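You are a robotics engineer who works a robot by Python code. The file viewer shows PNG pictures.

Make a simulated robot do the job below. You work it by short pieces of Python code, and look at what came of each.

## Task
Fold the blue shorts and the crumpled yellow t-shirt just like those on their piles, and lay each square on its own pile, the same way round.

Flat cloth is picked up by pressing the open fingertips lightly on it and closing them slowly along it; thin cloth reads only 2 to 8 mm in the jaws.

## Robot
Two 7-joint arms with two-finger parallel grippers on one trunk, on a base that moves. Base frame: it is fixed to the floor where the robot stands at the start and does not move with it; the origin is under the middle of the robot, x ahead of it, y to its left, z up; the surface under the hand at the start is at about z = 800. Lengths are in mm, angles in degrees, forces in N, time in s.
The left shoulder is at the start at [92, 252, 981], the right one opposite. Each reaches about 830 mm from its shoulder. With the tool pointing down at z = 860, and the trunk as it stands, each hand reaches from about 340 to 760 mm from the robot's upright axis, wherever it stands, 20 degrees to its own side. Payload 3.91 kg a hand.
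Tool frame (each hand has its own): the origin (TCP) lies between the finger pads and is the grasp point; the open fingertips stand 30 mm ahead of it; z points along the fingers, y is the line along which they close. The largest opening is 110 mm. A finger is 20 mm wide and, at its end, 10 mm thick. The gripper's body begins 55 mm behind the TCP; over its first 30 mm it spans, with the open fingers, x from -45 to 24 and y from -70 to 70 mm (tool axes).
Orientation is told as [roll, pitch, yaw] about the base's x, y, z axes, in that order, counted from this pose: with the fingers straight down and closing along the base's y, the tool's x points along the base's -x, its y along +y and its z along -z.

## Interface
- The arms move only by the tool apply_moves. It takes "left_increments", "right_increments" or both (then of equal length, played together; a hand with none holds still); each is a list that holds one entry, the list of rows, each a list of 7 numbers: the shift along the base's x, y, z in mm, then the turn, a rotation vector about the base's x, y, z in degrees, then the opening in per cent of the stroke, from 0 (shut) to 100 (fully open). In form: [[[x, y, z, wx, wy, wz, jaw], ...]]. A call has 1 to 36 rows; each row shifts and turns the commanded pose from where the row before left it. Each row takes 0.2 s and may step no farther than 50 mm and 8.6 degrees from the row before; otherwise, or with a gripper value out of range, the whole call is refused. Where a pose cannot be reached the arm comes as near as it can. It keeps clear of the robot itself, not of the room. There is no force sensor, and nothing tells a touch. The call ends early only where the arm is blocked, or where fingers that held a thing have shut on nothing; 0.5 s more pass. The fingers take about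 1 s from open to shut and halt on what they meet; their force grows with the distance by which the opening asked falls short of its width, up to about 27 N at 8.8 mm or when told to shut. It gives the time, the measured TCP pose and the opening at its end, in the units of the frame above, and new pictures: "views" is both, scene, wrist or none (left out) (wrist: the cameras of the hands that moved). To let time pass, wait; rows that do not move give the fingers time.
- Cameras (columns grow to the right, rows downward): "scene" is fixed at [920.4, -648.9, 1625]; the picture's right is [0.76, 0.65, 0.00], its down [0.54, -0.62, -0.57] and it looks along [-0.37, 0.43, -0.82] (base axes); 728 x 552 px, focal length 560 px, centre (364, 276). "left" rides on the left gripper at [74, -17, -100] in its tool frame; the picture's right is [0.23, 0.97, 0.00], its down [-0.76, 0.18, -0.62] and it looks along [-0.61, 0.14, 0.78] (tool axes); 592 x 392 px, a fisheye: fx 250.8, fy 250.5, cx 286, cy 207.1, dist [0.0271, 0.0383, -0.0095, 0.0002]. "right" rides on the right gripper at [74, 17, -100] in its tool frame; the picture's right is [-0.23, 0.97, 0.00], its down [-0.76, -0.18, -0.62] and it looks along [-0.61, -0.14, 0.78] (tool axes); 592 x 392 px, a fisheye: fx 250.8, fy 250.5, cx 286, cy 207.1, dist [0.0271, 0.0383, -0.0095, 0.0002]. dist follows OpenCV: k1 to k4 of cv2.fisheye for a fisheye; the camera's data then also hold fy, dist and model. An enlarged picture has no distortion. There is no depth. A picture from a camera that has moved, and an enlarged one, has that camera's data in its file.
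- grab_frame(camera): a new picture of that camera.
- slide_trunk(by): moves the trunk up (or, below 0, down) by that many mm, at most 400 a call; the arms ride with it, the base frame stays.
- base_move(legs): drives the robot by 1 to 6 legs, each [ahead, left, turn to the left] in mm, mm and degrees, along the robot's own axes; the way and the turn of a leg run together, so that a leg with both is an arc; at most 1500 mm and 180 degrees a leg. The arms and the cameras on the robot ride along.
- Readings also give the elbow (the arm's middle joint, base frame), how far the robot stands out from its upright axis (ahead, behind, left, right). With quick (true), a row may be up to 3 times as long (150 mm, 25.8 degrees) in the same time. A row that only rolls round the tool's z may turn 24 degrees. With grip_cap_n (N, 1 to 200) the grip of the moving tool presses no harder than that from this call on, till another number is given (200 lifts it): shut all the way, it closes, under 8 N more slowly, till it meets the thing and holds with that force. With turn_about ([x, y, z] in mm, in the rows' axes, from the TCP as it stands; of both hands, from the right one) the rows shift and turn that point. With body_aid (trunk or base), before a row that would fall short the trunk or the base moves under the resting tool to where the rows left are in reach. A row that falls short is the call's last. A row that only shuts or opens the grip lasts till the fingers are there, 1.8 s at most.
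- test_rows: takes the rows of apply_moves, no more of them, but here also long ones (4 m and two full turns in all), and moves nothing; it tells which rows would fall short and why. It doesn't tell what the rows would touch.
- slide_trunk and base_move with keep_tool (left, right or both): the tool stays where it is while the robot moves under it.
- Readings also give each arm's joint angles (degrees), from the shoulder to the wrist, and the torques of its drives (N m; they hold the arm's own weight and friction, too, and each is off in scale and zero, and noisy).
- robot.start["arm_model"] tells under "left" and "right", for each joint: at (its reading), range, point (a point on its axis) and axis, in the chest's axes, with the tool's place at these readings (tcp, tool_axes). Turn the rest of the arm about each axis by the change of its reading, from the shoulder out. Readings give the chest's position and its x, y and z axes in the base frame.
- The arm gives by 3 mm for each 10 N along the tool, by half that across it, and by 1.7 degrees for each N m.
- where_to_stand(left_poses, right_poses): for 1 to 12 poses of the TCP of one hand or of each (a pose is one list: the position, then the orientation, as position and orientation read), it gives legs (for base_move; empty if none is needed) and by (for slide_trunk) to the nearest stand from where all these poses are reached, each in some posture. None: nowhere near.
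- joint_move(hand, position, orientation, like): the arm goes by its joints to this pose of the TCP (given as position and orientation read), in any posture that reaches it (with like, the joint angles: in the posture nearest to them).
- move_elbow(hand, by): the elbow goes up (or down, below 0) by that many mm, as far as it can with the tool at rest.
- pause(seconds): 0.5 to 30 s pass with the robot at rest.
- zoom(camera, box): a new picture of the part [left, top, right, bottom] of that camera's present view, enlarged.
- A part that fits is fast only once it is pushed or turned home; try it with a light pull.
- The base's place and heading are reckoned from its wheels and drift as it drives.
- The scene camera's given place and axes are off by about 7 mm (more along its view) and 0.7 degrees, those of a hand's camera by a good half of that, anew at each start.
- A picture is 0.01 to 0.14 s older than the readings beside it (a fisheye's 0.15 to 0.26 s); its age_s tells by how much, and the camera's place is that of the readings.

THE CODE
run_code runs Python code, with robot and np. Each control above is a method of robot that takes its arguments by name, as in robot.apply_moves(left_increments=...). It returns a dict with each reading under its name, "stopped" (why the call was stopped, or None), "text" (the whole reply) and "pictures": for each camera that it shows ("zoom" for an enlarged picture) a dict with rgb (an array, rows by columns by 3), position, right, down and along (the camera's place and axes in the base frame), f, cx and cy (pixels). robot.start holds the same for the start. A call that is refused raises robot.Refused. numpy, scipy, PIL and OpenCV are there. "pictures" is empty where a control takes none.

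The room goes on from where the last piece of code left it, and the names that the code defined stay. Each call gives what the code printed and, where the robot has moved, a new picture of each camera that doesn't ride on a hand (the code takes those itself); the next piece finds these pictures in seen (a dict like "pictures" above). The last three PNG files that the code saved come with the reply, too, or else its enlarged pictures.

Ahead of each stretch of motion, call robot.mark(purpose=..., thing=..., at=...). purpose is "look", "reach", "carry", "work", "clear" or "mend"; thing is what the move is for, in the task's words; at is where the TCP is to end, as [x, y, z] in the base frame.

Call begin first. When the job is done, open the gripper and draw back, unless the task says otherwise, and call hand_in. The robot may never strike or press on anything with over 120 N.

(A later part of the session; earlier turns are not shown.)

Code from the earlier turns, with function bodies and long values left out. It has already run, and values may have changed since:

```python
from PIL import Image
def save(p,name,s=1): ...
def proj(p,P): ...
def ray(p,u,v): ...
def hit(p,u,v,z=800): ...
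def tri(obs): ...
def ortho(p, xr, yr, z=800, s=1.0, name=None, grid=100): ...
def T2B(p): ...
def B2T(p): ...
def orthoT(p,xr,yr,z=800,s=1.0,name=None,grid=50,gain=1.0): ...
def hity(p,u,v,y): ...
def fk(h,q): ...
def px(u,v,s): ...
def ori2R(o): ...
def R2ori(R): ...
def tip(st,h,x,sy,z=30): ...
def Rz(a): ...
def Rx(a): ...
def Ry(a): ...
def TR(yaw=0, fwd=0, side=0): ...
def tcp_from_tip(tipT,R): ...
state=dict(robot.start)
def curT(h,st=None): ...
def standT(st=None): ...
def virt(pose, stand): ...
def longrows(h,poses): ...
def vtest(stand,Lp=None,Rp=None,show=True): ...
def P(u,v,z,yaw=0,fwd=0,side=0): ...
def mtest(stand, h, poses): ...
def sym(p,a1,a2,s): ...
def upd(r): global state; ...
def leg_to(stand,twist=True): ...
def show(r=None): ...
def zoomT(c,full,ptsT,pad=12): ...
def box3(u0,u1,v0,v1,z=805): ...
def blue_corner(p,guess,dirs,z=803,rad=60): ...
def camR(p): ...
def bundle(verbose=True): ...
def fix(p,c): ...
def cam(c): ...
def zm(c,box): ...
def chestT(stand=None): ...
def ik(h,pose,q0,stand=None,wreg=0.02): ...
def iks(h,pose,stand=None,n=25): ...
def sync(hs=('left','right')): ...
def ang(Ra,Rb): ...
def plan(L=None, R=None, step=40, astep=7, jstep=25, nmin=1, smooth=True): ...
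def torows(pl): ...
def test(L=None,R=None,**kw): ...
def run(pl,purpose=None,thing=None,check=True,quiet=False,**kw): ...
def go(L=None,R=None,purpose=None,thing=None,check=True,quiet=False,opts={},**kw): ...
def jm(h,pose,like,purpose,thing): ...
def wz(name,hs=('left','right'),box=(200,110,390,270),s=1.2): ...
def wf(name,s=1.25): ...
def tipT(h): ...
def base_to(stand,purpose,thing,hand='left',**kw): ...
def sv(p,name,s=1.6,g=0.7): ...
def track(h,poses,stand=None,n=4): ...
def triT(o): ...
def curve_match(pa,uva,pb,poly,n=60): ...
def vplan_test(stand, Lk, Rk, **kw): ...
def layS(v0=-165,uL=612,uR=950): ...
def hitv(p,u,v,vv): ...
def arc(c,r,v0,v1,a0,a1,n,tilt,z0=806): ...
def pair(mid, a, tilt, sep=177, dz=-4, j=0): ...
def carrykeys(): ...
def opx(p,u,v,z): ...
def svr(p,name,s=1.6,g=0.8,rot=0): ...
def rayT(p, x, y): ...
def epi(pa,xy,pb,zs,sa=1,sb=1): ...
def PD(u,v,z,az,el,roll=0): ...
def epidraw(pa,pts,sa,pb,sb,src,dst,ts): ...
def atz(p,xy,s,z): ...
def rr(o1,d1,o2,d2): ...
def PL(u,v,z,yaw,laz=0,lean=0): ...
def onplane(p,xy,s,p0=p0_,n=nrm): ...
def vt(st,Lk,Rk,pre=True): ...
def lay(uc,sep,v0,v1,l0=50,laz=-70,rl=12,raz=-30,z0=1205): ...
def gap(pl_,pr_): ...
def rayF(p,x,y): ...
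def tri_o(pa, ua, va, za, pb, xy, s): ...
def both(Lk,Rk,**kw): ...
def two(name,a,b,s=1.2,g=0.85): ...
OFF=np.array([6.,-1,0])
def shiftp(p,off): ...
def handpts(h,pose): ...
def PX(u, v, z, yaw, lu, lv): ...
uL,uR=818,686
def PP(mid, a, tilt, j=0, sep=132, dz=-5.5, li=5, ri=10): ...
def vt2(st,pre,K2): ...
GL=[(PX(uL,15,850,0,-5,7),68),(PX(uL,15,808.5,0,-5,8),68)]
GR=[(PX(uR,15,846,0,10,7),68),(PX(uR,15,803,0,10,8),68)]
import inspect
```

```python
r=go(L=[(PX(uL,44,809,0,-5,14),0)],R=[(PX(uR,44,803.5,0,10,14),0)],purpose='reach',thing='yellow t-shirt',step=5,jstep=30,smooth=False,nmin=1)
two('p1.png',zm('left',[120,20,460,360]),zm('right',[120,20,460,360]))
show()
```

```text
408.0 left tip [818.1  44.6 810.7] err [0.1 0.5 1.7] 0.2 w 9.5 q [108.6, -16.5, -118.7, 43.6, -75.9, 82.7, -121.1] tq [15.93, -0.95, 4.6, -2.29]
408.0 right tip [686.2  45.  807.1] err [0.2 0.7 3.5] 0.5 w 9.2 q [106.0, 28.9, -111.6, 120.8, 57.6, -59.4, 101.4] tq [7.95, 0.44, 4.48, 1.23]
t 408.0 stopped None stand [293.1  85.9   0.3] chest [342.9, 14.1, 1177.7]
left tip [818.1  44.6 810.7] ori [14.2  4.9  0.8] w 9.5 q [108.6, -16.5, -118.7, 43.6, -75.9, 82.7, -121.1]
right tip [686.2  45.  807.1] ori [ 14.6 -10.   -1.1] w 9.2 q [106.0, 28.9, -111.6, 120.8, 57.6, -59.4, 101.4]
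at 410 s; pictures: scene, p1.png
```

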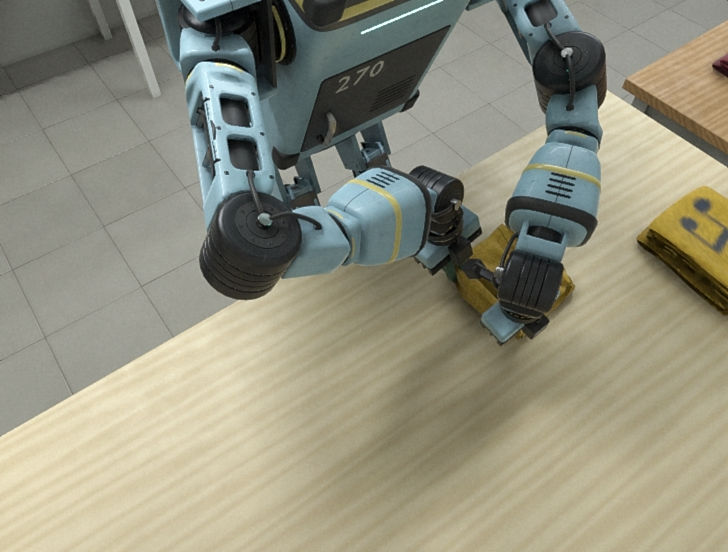

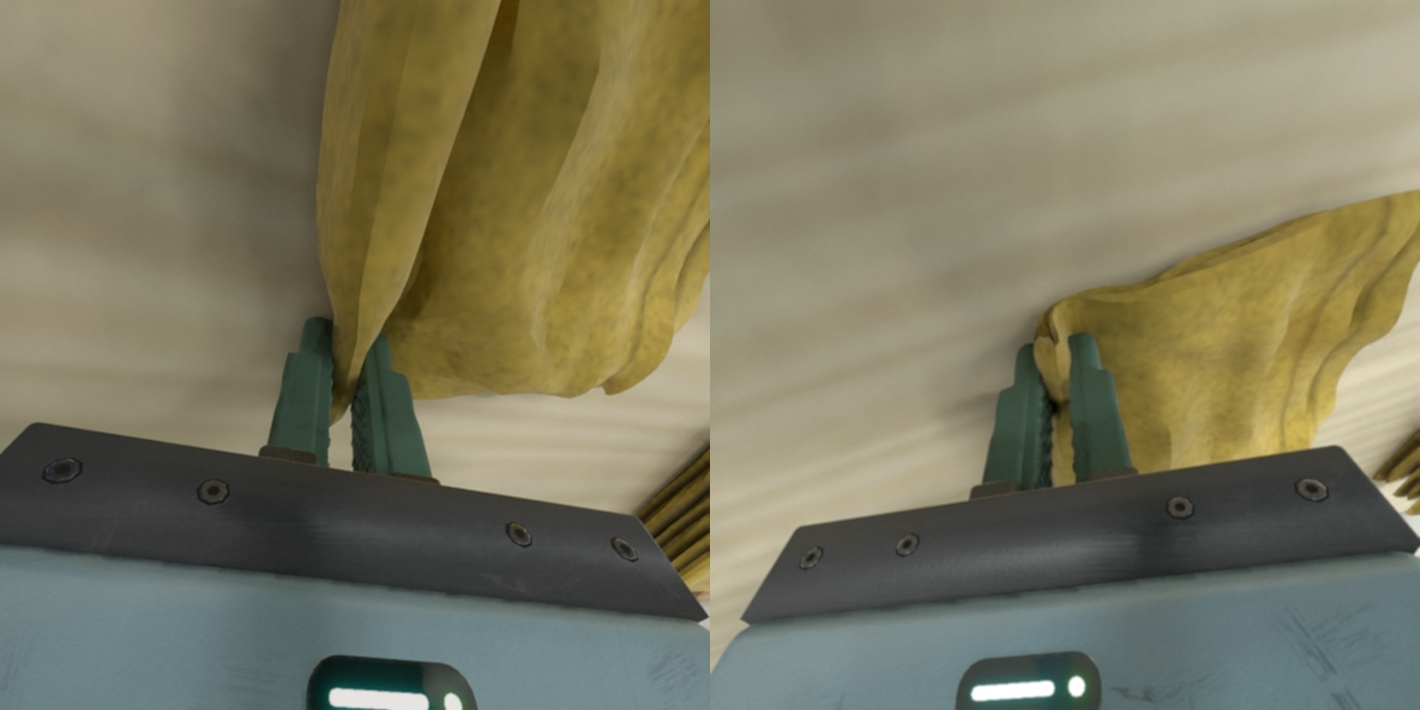

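```python
K=[PP((752,55,860),0,10),PP((752,105,950),0,3)]
r=go(L=[k[0] for k in K],R=[k[1] for k in K],purpose='carry',thing='yellow t-shirt',step=16,astep=4)
two('p1.png',cam('left'),cam('right'))
sv(zm('scene',[400,150,660,400]),'p2.png',1.3,0.8)
```

```text
414.0 left tip [817.1 104.9 950.7] err [-0.9 -0.4  0.7] 0.4 w 9.2 q [126.0, 6.7, -109.3, 74.9, -69.8, 81.8, -116.6] tq [18.7, 1.49, 7.84, -2.37]
414.0 right tip [684.9 104.2 945.7] err [-1.  -0.8  1.2] 0.2 w 8.5 q [122.3, 12.8, -99.5, 115.6, 84.1, -78.8, 103.5] tq [10.23, 0.66, 7.67, -1.14]
at 414 s; pictures: scene, p1.png, p2.png
```

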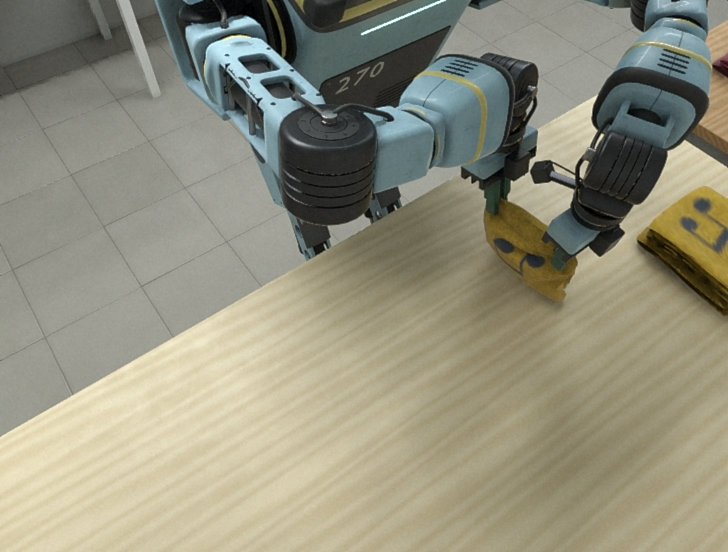

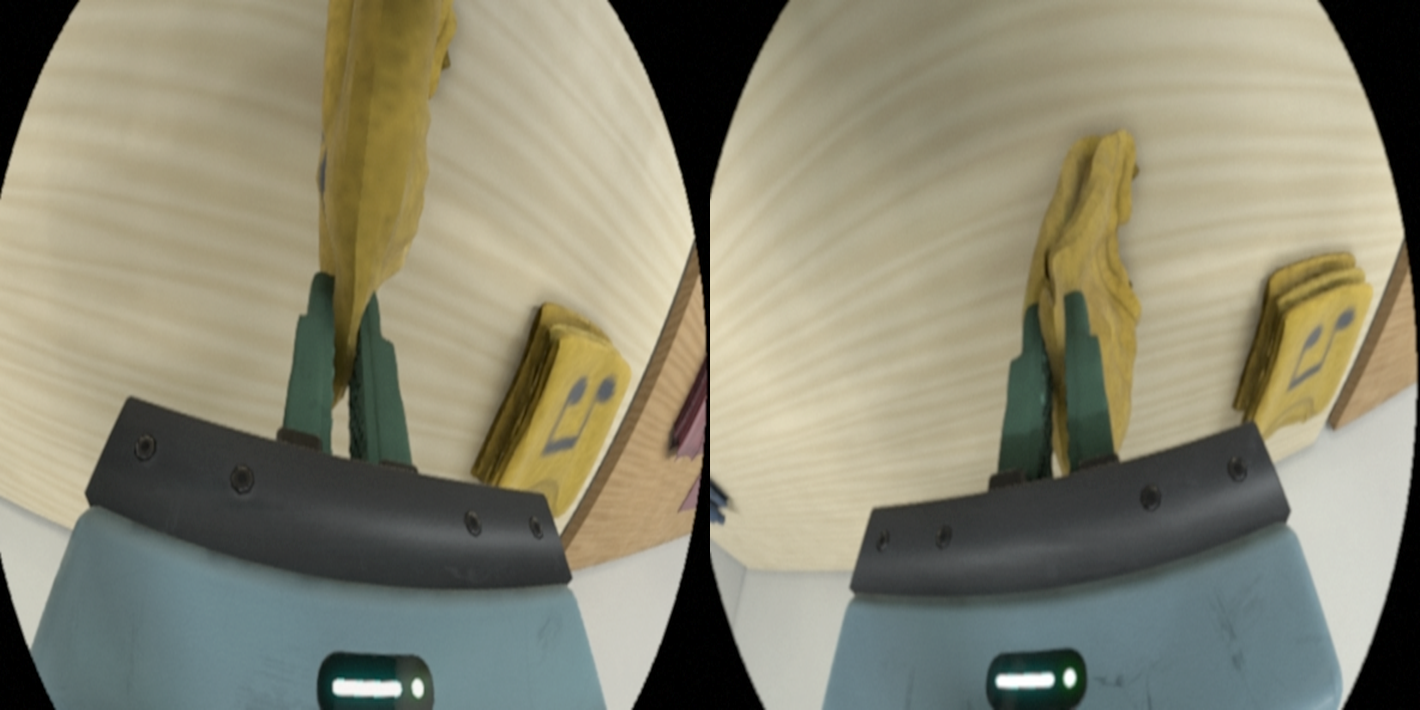

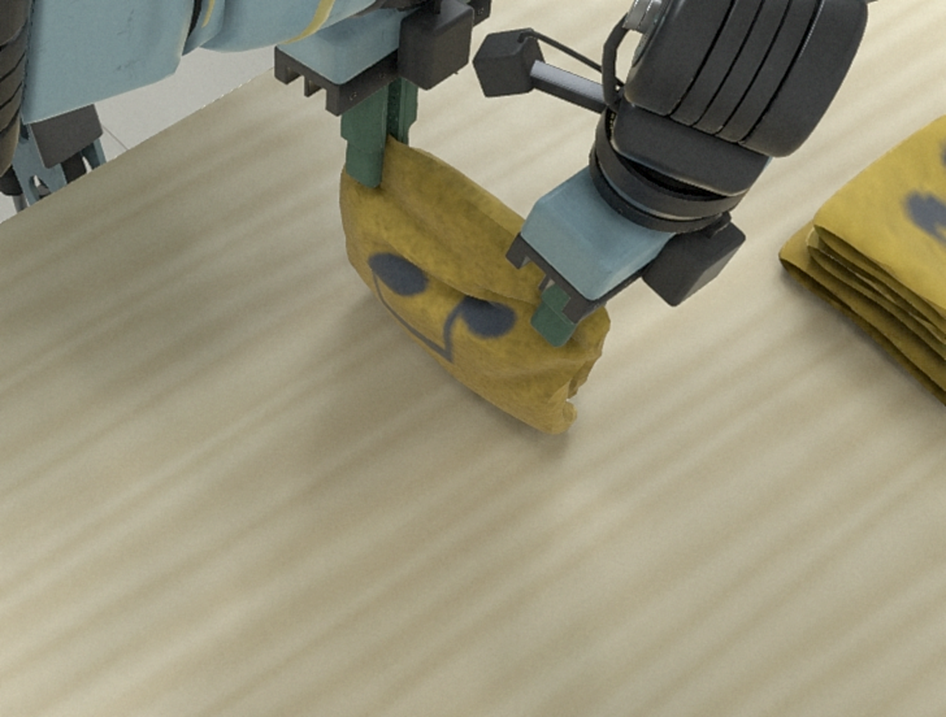

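```python
A_l=cam('left'); A_r=cam('right')
A_lz=zm('left',[370,140,560,330]); A_rz=zm('right',[410,110,580,280])
K=[PP((752,150,1030),20,0),PP((752,160,1055),55,-8),PP((760,150,1060),90,-14)]
r=go(L=[k[0] for k in K],R=[k[1] for k in K],purpose='carry',thing='yellow t-shirt',step=16,astep=5)
B_l=cam('left'); B_r=cam('right')
two('p1.png',B_l,B_r)
sv(zm('scene',[468,60,728,320]),'p2.png',1.3,0.8)
```

```text
419.4 left tip [ 758.8  215.6 1059.8] err [-1.3 -0.2 -0.2] 0.4 w 8.2 q [150.9, 36.1, -115.0, 117.5, -76.3, 67.2, -14.6] tq [14.62, -0.62, 7.73, -3.56]
419.4 right tip [ 759.    83.7 1055.9] err [-0.9 -0.2  1.4] 0.3 w 8.2 q [126.8, 21.3, -87.8, 108.0, 90.4, -82.5, -2.1] tq [11.42, 0.39, 7.94, -2.16]
at 423 s; pictures: scene, p1.png, p2.png
```

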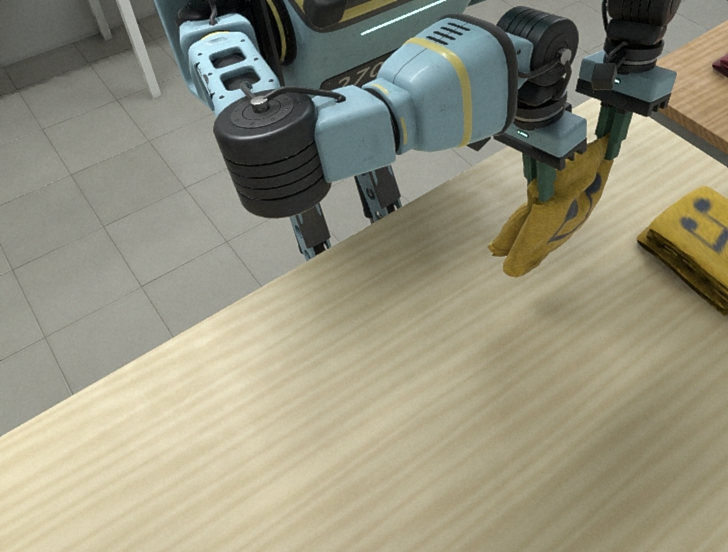

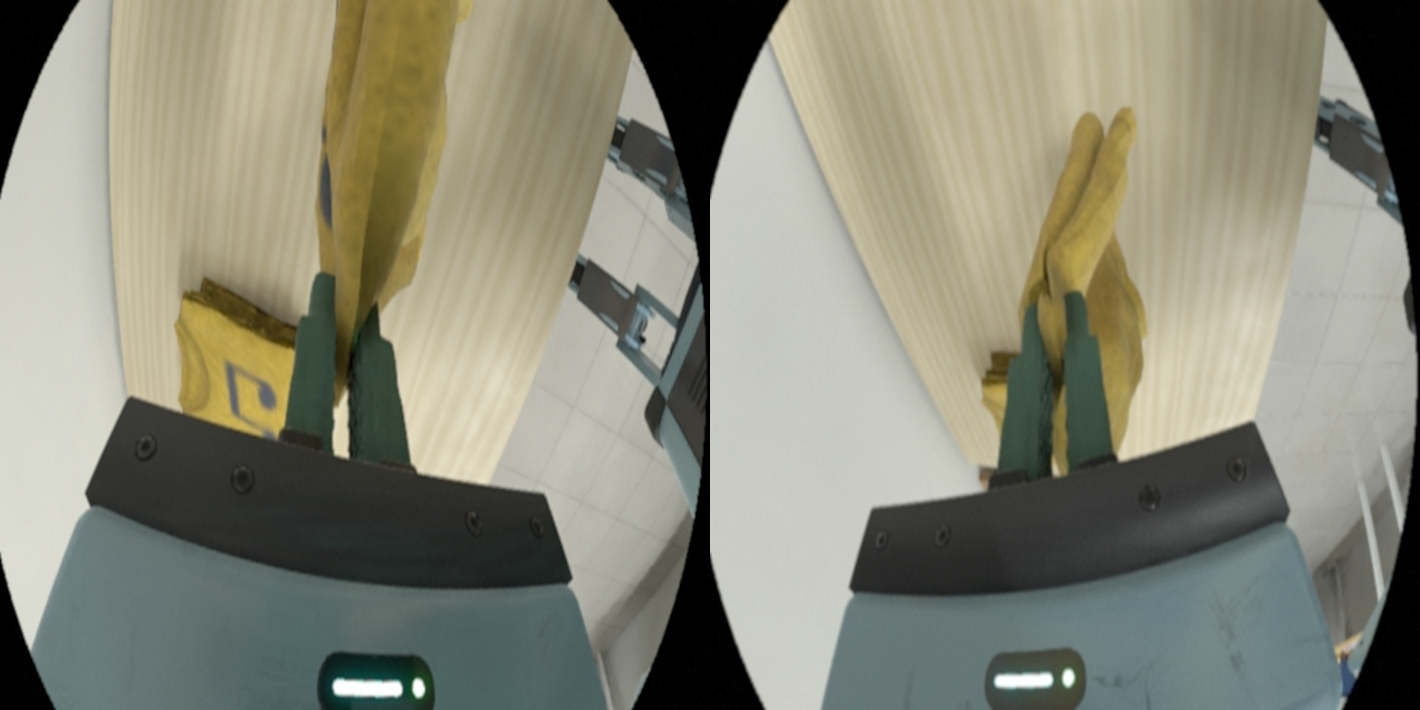

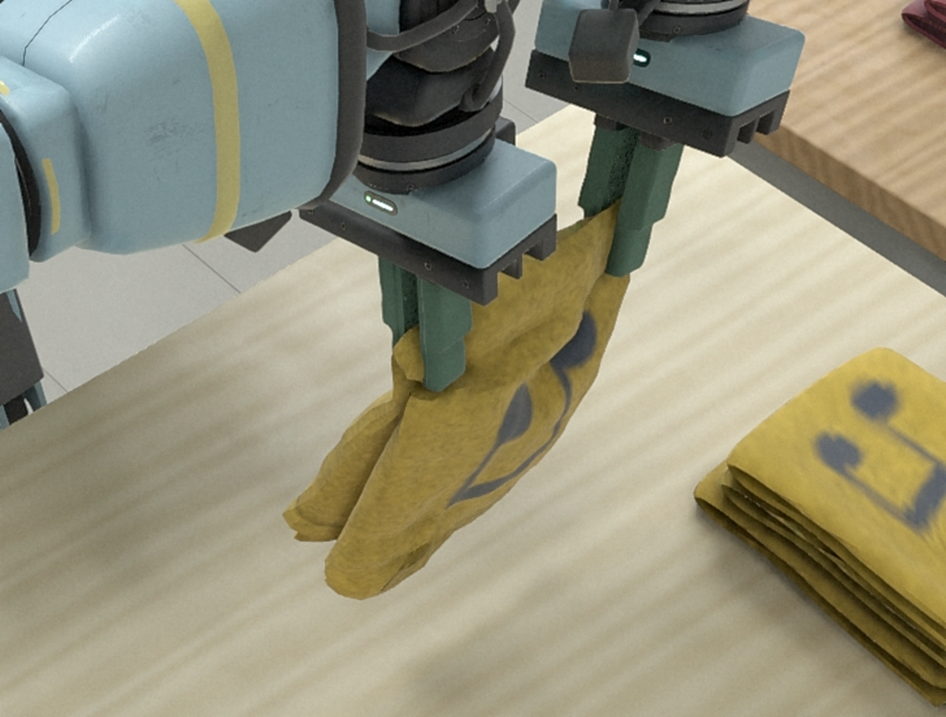

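```python
B_lz=zm('left',[120,130,280,290])
ims=[orthoT(p,(760,1100),(300,620),855,1.8,None,50,1.1) for p in ([A_l,A_lz],[A_r,A_rz],[B_l,B_lz])]
S_=cam('scene'); S_z=zm('scene',[598,170,728,330])
ims.append(orthoT([shiftp(S_,OFF),shiftp(S_z,OFF)],(760,1100),(300,620),855,1.8,None,50,1.1))
Image.fromarray(np.vstack([np.hstack(ims[:2]),np.hstack(ims[2:])])).save('p1.png')
print(OFF)
```

```text
[ 6. -1.  0.]
at 423 s; pictures: p1.png
```

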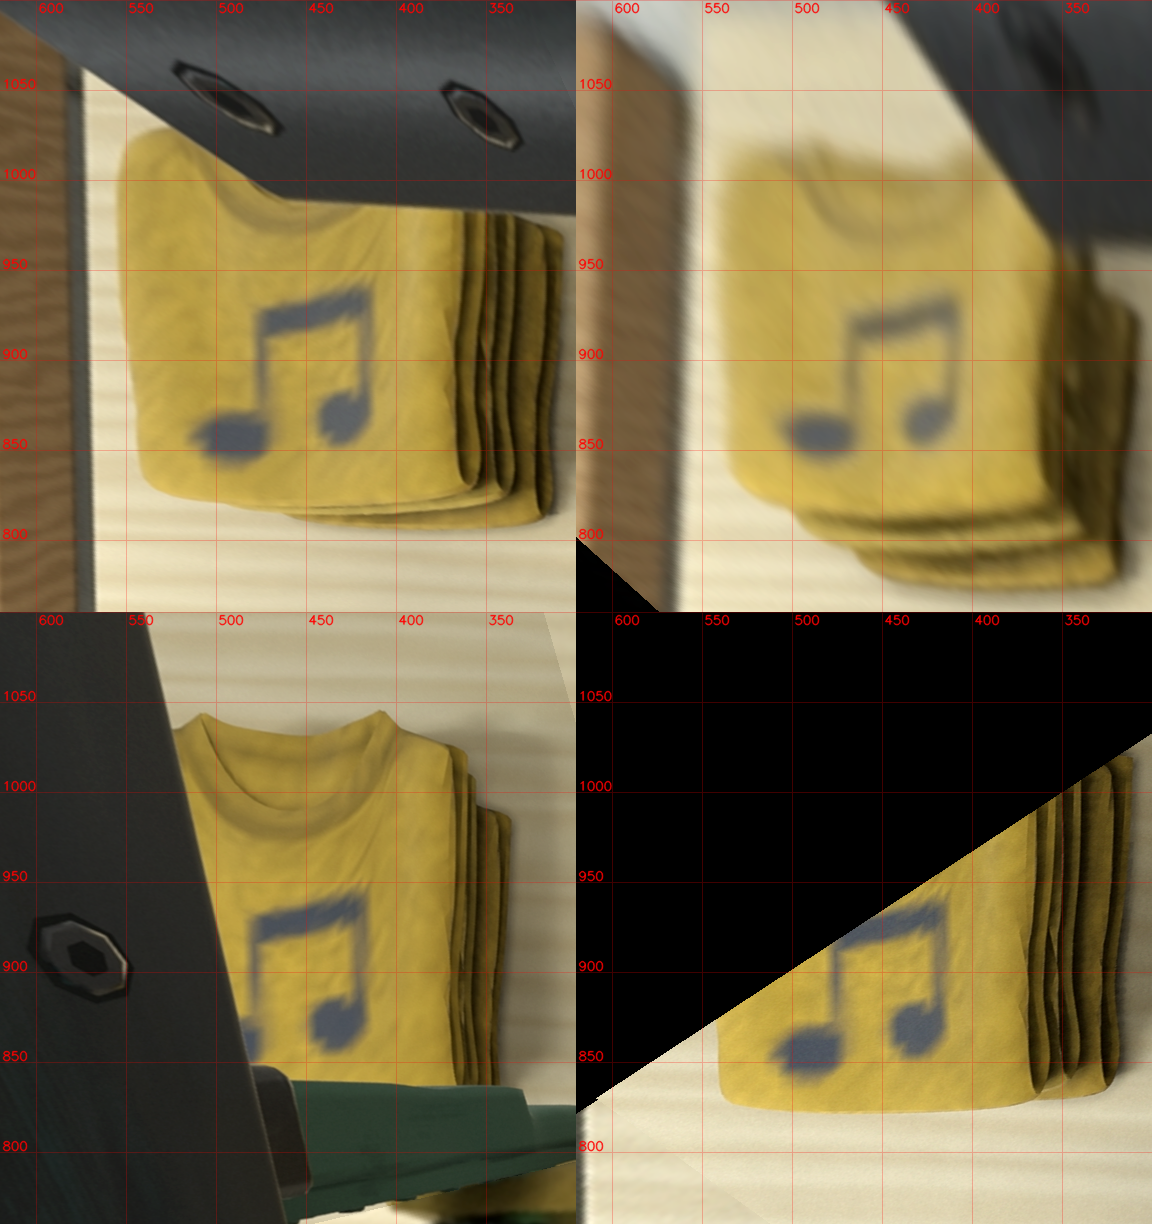

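```python
Sz=shiftp(zm('scene',[468,60,728,320]),OFF); print(Sz['rgb'].shape)
k=Sz['rgb'].shape[1]/946
print('shoulder',triT([(Sz,352*k,592*k),(B_r,378/1.2,117*392/710)]))
print('hem',triT([(Sz,295*k,532*k),(B_r,418/1.2,110*392/710)]))
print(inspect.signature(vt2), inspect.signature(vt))
print(state.keys())
print({k_:v for k_,v in state.items() if 'stand' in k_ or 'out' in k_})
K2=[PP((900,458,1058),90,-18),PP((1025,458,1050),90,-22),PP((1020,458,1005),90,-24),PP((950,458,925),90,-36),PP((875,458,880),90,-48),PP((800,458,885),90,-48,24)]
import dis
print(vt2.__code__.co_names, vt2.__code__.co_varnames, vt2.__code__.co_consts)
```

```text
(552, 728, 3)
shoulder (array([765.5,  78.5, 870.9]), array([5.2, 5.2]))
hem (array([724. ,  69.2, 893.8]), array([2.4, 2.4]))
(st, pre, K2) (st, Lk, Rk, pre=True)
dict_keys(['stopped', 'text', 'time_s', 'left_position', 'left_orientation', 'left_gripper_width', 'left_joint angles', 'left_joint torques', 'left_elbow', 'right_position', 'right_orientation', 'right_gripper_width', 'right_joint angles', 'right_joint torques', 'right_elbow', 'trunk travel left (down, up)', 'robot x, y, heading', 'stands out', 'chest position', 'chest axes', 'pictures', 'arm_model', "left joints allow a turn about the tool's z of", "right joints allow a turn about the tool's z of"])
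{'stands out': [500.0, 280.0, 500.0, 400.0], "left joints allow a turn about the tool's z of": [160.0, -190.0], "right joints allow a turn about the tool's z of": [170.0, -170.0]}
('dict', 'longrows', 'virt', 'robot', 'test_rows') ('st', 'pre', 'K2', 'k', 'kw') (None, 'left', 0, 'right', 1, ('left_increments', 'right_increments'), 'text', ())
at 423 s; pictures: 939_zoom.png
```

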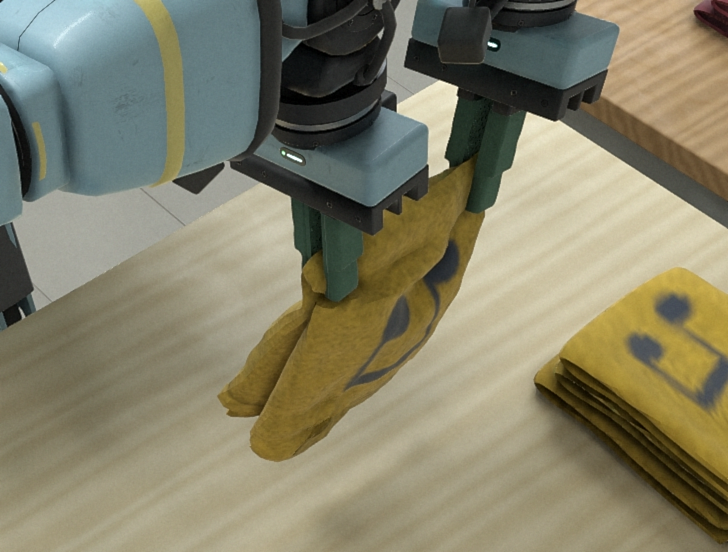

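```python
def K2f(vc,far=1078):
    return [PP((880,vc,1085),90,-19),PP((1000,vc,1085),90,-25),PP((far,vc,1065),90,-30),PP((far,vc,1008),90,-30),PP((1020,vc,992),90,-32),PP((940,vc,930),90,-40),PP((853,vc,880),90,-48),PP((790,vc,885),90,-48,24)]
for st in [(340,458,0),(340,420,0),(340,394,0)]:
    for far in (1078,1060):
        print(st,far, vt2(st,[],K2f(458,far)))
print([round(float(gap(k[0][0],k[1][0])),1) if np.isscalar(gap(k[0][0],k[1][0])) else gap(k[0][0],k[1][0]) for k in K2f(458)])
```

```text
(340, 458, 0) 1078 every row is in reach
(340, 458, 0) 1060 every row is in reach
(340, 420, 0) 1078 every row is in reach
(340, 420, 0) 1060 every row is in reach
(340, 394, 0) 1078 every row is in reach
(340, 394, 0) 1060 every row is in reach
[25.0, 24.0, 24.0, 24.0, 24.0, 23.0, 22.0, 22.0]
at 423 s; pictures: scene
```

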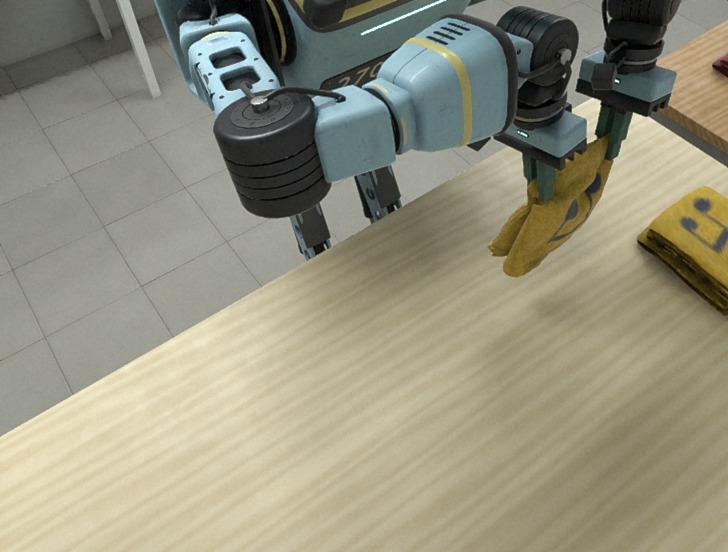

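```python
r=base_to((338,393,0),'carry','yellow t-shirt')
C_l=cam('left'); C_r=cam('right')
two('p1.png',C_l,C_r)
ims=[orthoT(p,(740,1100),(300,620),855,1.8,None,50,1.1) for p in ([C_l],[C_r])]
Image.fromarray(np.hstack(ims)).save('p2.png')
```

```text
t 426.4 stopped None stand [ 3.405e+02  3.912e+02 -3.000e-01] chest [453.1, 300.9, 1177.1]
left tip [ 805.4  517.3 1060. ] ori [-14.1   5.3  88.8] w 8.2 q [150.9, 36.1, -115.0, 117.4, -76.2, 67.2, -14.8]
right tip [ 804.7  385.2 1055.5] ori [-14.1  -9.5  90.8] w 8.2 q [126.8, 21.3, -87.8, 108.0, 90.4, -82.5, -2.0]
at 428 s; pictures: scene, p1.png, p2.png
```

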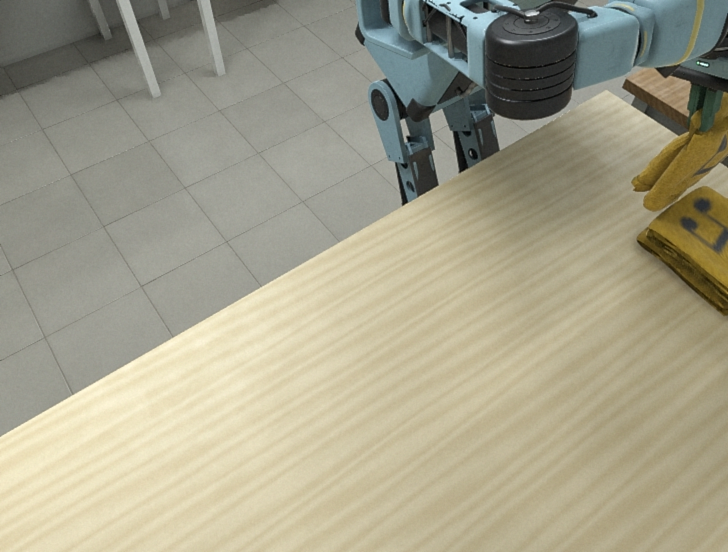

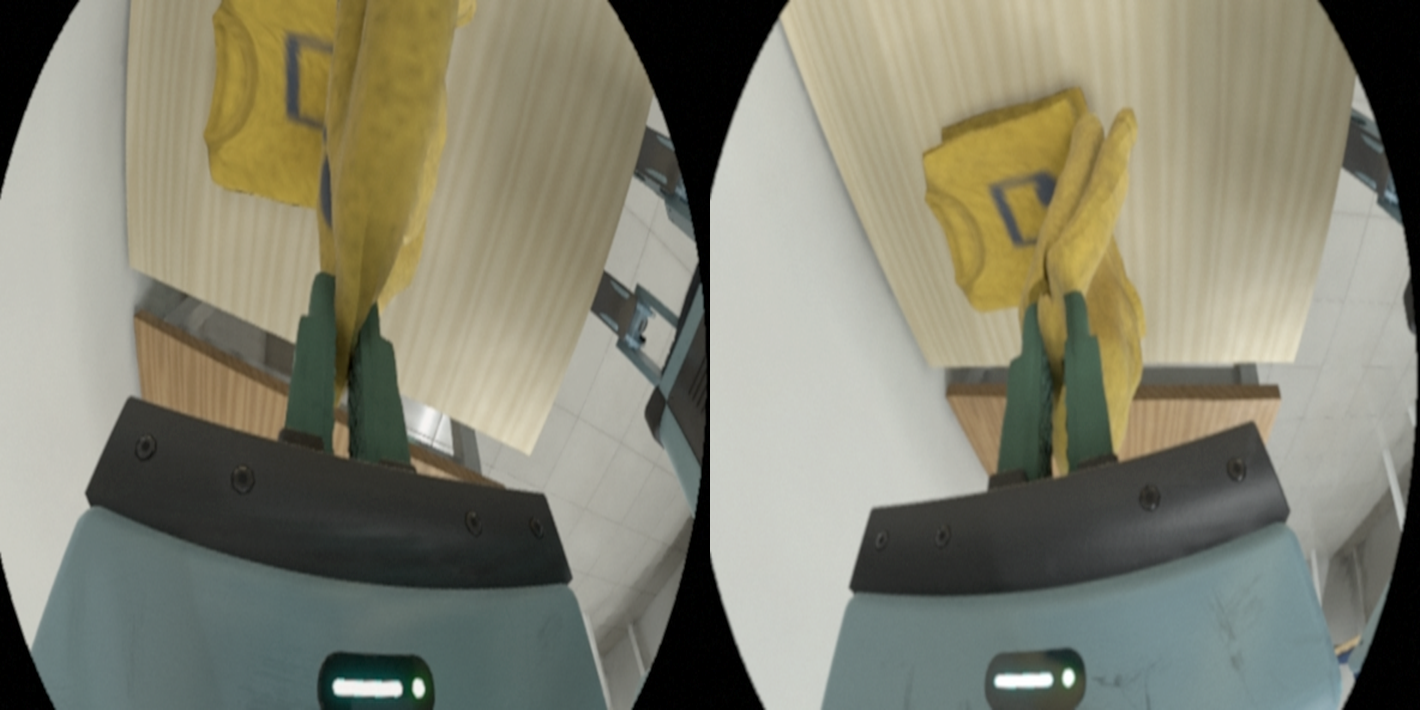

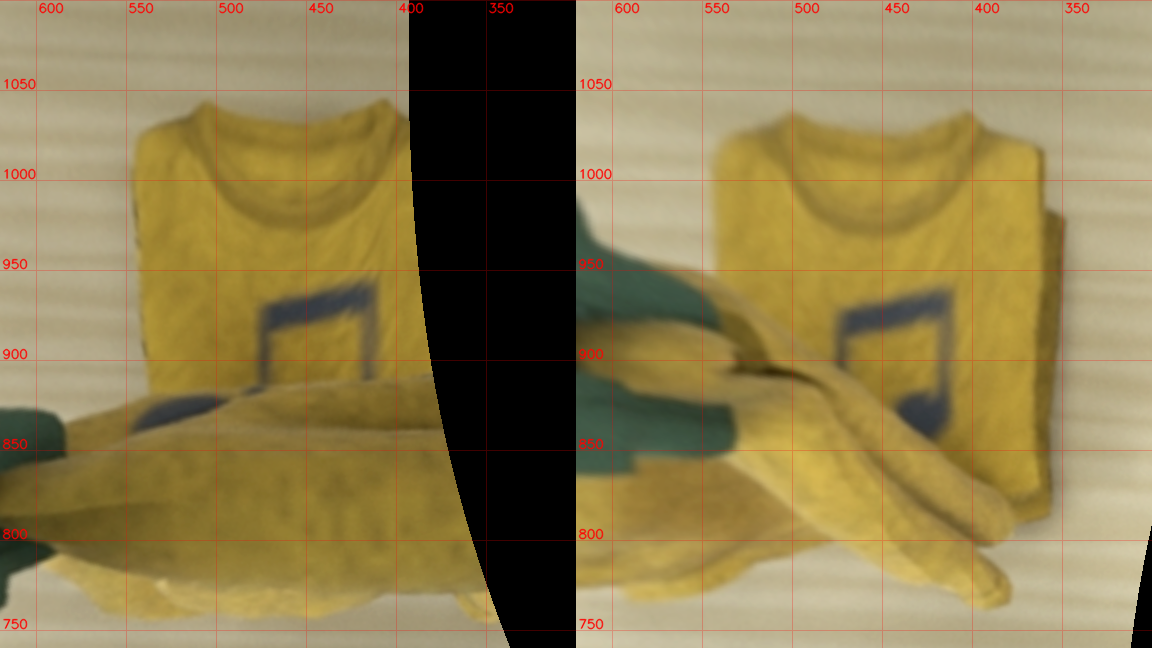

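```python
vc=452
K=[PP((880,vc,1085),90,-19),PP((1000,vc,1085),90,-25),PP((1072,vc,1062),90,-30),PP((1076,vc,1012),90,-30),PP((1020,vc,992),90,-32)]
r=go(L=[k[0] for k in K],R=[k[1] for k in K],purpose='carry',thing='yellow t-shirt',step=18,astep=5)
D_l=cam('left'); D_r=cam('right')
two('p1.png',D_l,D_r)
sv(zm('scene',[568,150,728,330]),'p2.png',1.3,0.8)
```

```text
433.2 left tip [1019.6  518.1  992.2] err [-0.4  0.1  0.3] 0.1 w 8.2 q [133.9, 23.3, -121.3, 83.5, -95.7, 49.4, -24.0] tq [19.68, -0.3, 8.25, -3.6]
433.2 right tip [1019.9  386.   986.6] err [-0.  -0.1  0.1] 0.2 w 8.2 q [116.5, 11.8, -95.5, 72.4, 69.9, -62.6, -23.2] tq [14.55, -0.03, 7.91, -1.18]
at 434 s; pictures: scene, p1.png, p2.png
```

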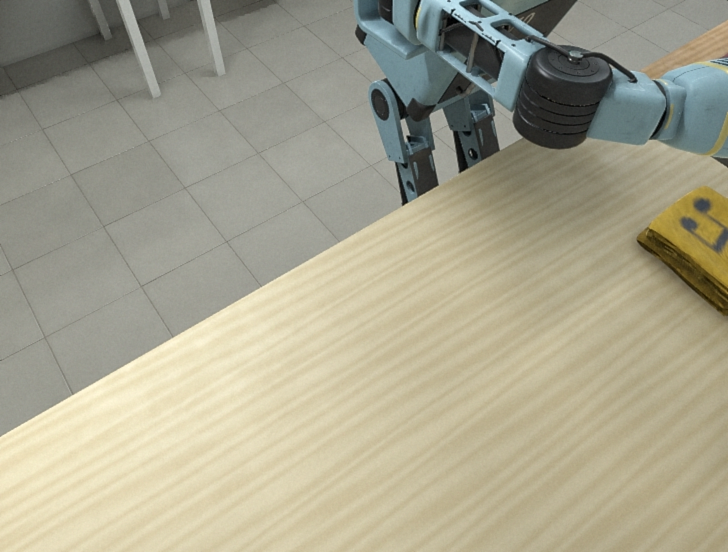

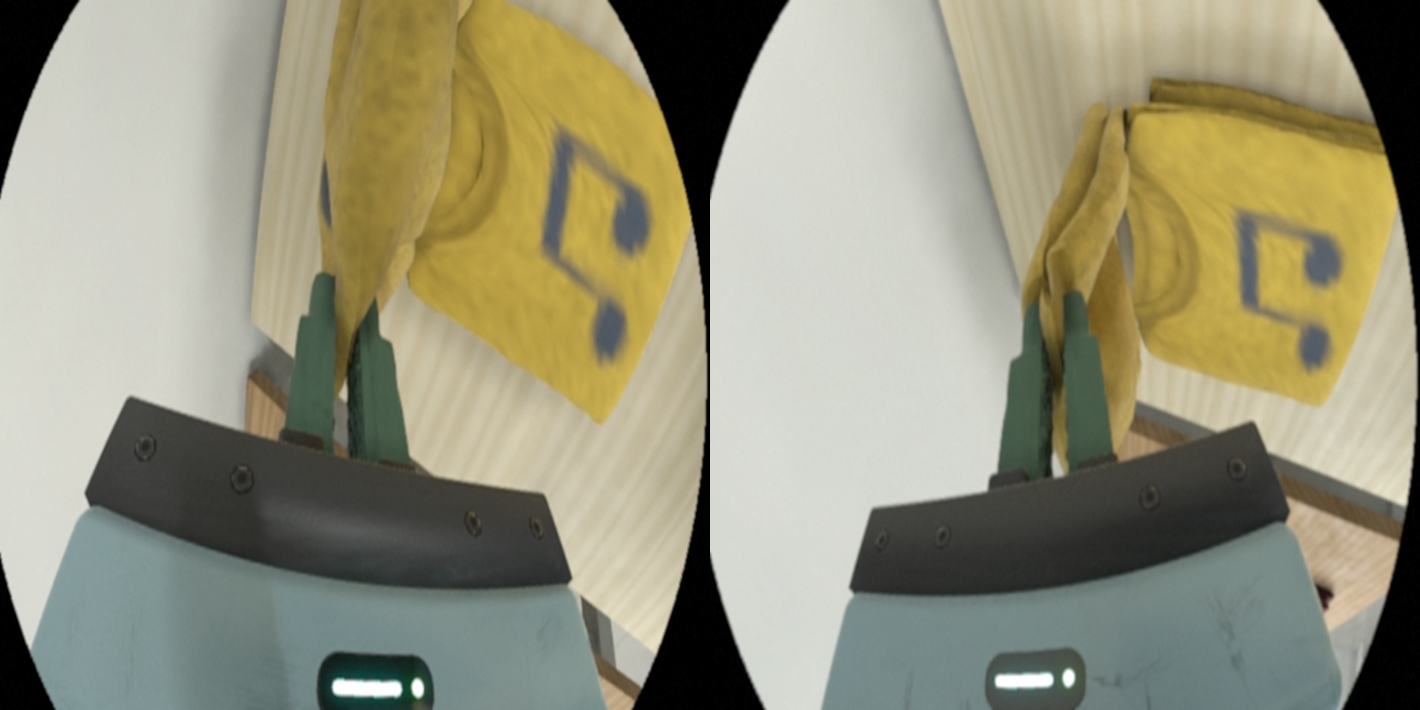

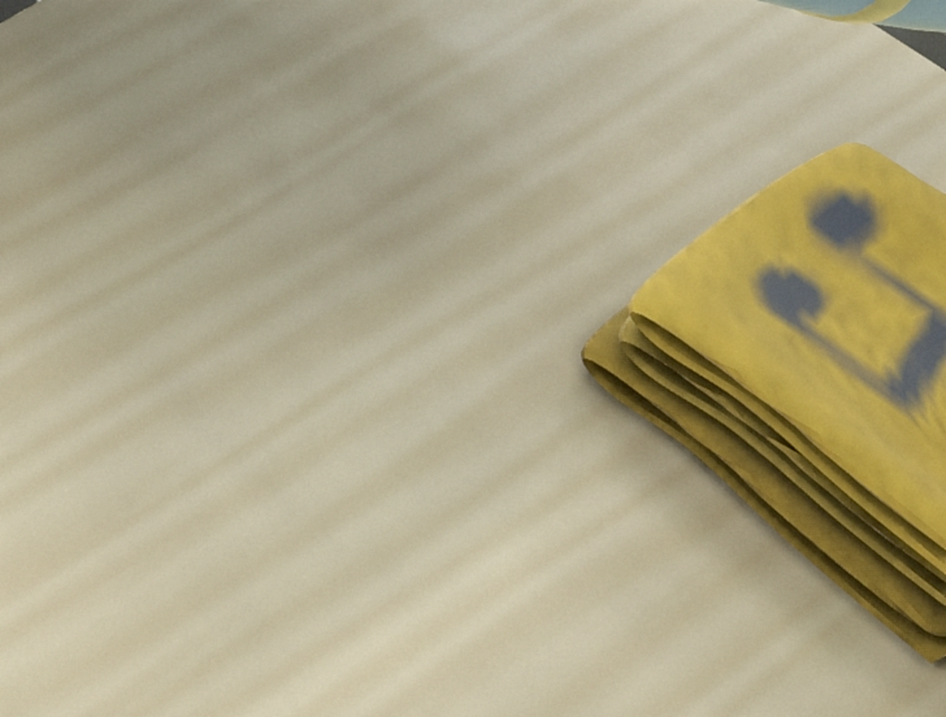

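```python
ims=[orthoT(p,(780,1080),(320,600),855,2,None,50,1.1) for p in ([D_l],[D_r])]
Image.fromarray(np.hstack(ims)).save('p2.png')
K=[PP((940,vc,934),90,-40),PP((882,vc,899),90,-46)]
r=go(L=[k[0] for k in K],R=[k[1] for k in K],purpose='carry',thing='yellow t-shirt',step=12,astep=4)
E_l=cam('left'); E_r=cam('right')
two('p1.png',E_l,E_r)
sv(zm('scene',[568,150,728,330]),'p3.png',1.3,0.8)
```

```text
437.6 left tip [881.5 516.7 899.1] err [-0.5 -1.2  0.1] 0.2 w 7.8 q [124.7, 32.1, -125.9, 122.1, -150.4, 64.9, 25.1] tq [15.42, 0.41, 8.27, 0.29]
437.6 right tip [882.2 385.  893.8] err [ 0.2 -1.   0.3] 0.3 w 8.2 q [108.1, 19.2, -106.7, 111.1, 29.3, -73.8, 18.3] tq [11.36, -0.01, 7.93, 0.7]
at 440 s; pictures: scene, p2.png, p1.png, p3.png
```

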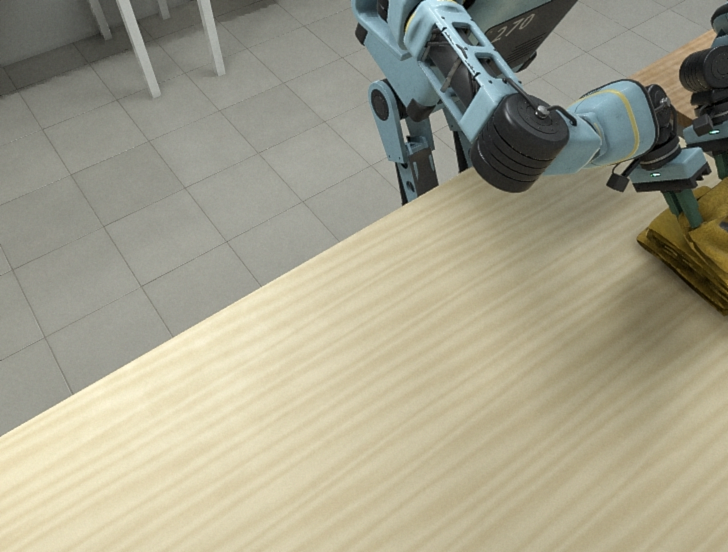

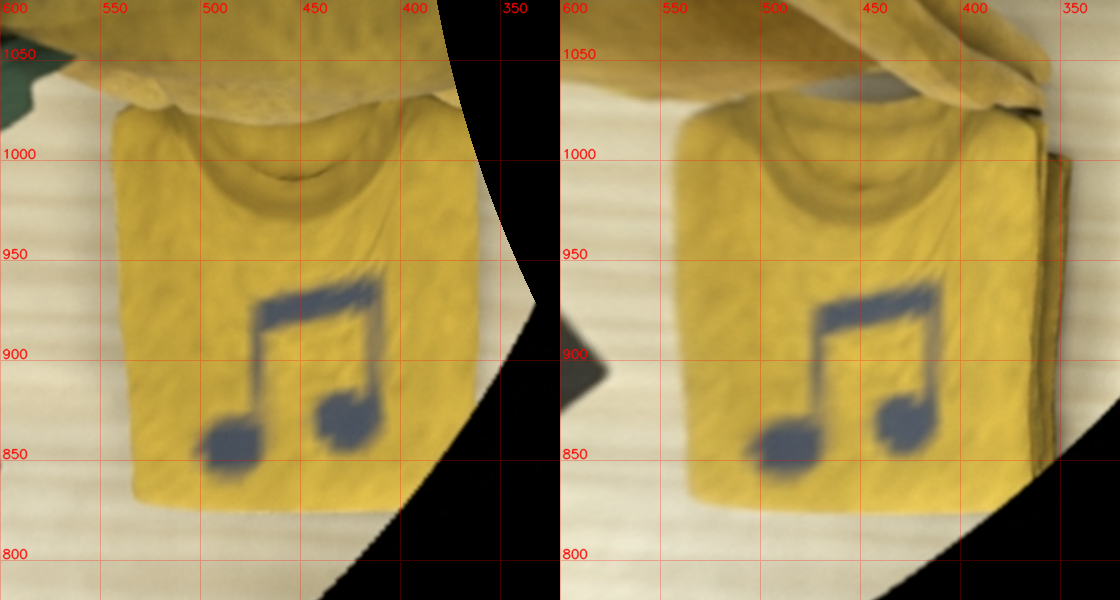

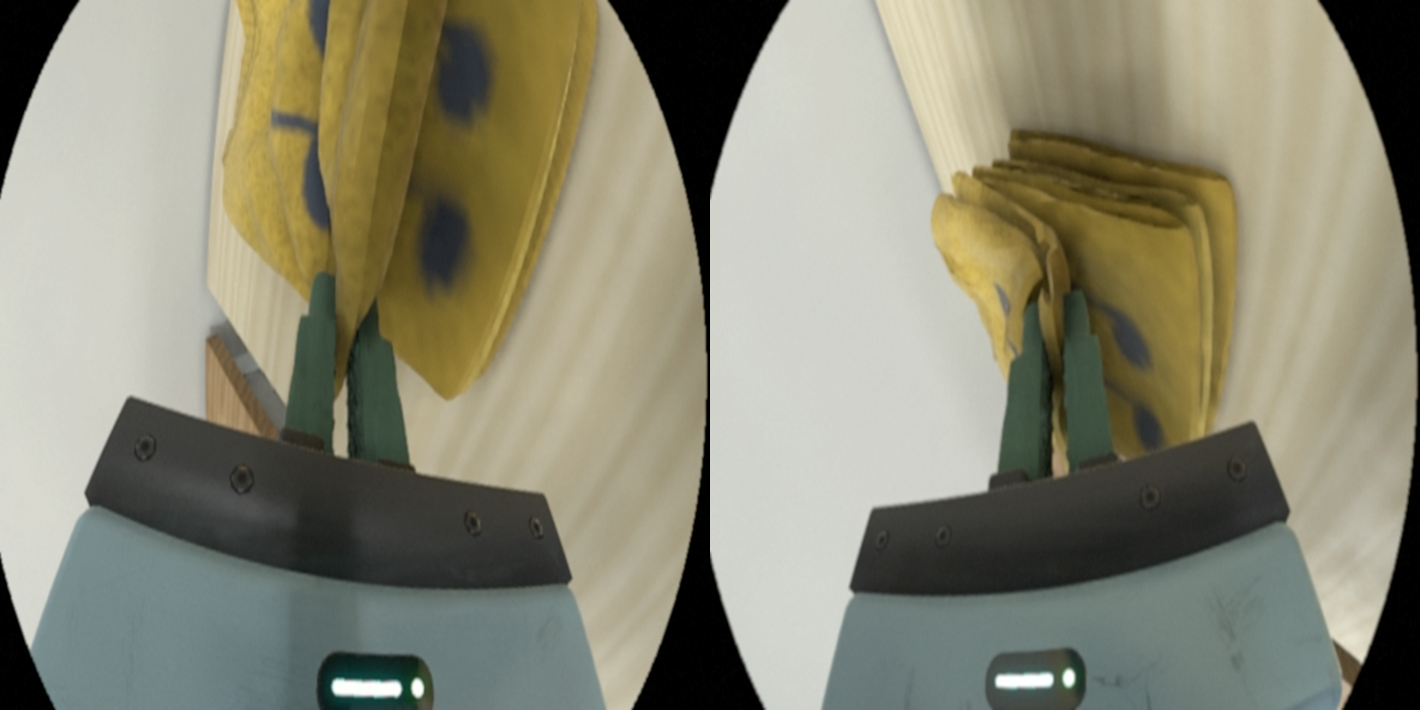

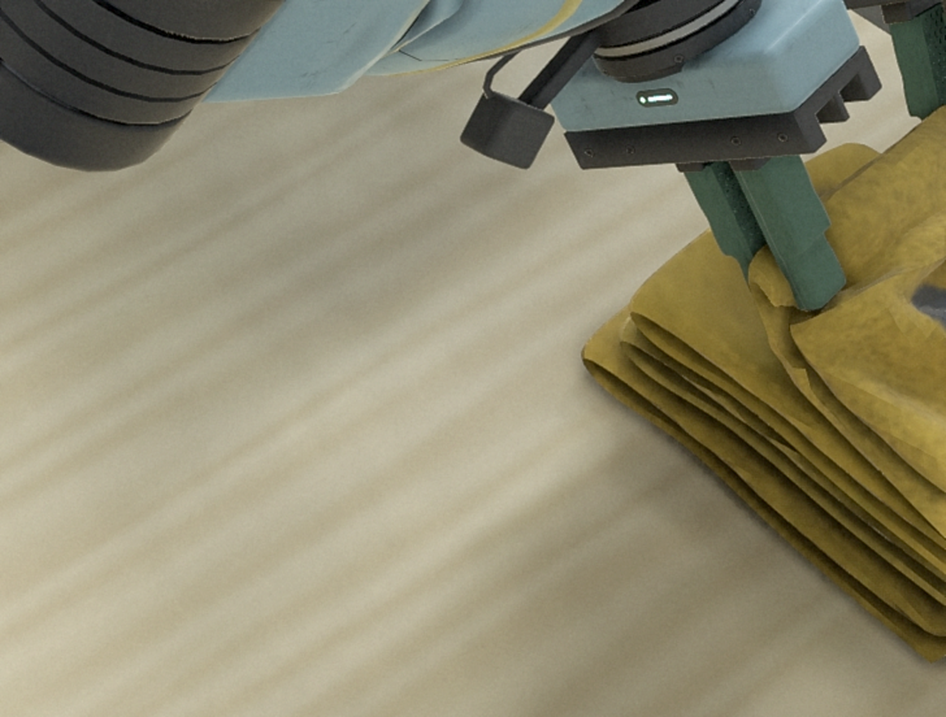

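```python
E_rz=zm('right',[160,50,460,280]); E_lz=zm('left',[160,0,520,250])
sv(E_rz,'p1.png',1.8,0.8); sv(E_lz,'p2.png',1.8,0.8)
print(E_rz['rgb'].shape,E_lz['rgb'].shape,B2T(np.array(E_rz['position'])),B2T(np.array(E_lz['position'])))
ims=[orthoT(p,(780,1120),(320,600),z,2,None,50,1.1) for p,z in (([E_l,E_lz],875),([E_r,E_rz],865))]
Image.fromarray(np.hstack(ims)).save('p3.png')
```

```text
(592, 592, 3) (592, 592, 3) [778.62509423 288.68338125 958.99055817] [ 800.10293597  457.20321866 1005.23761874]
at 440 s; pictures: p1.png, p2.png, p3.png
```

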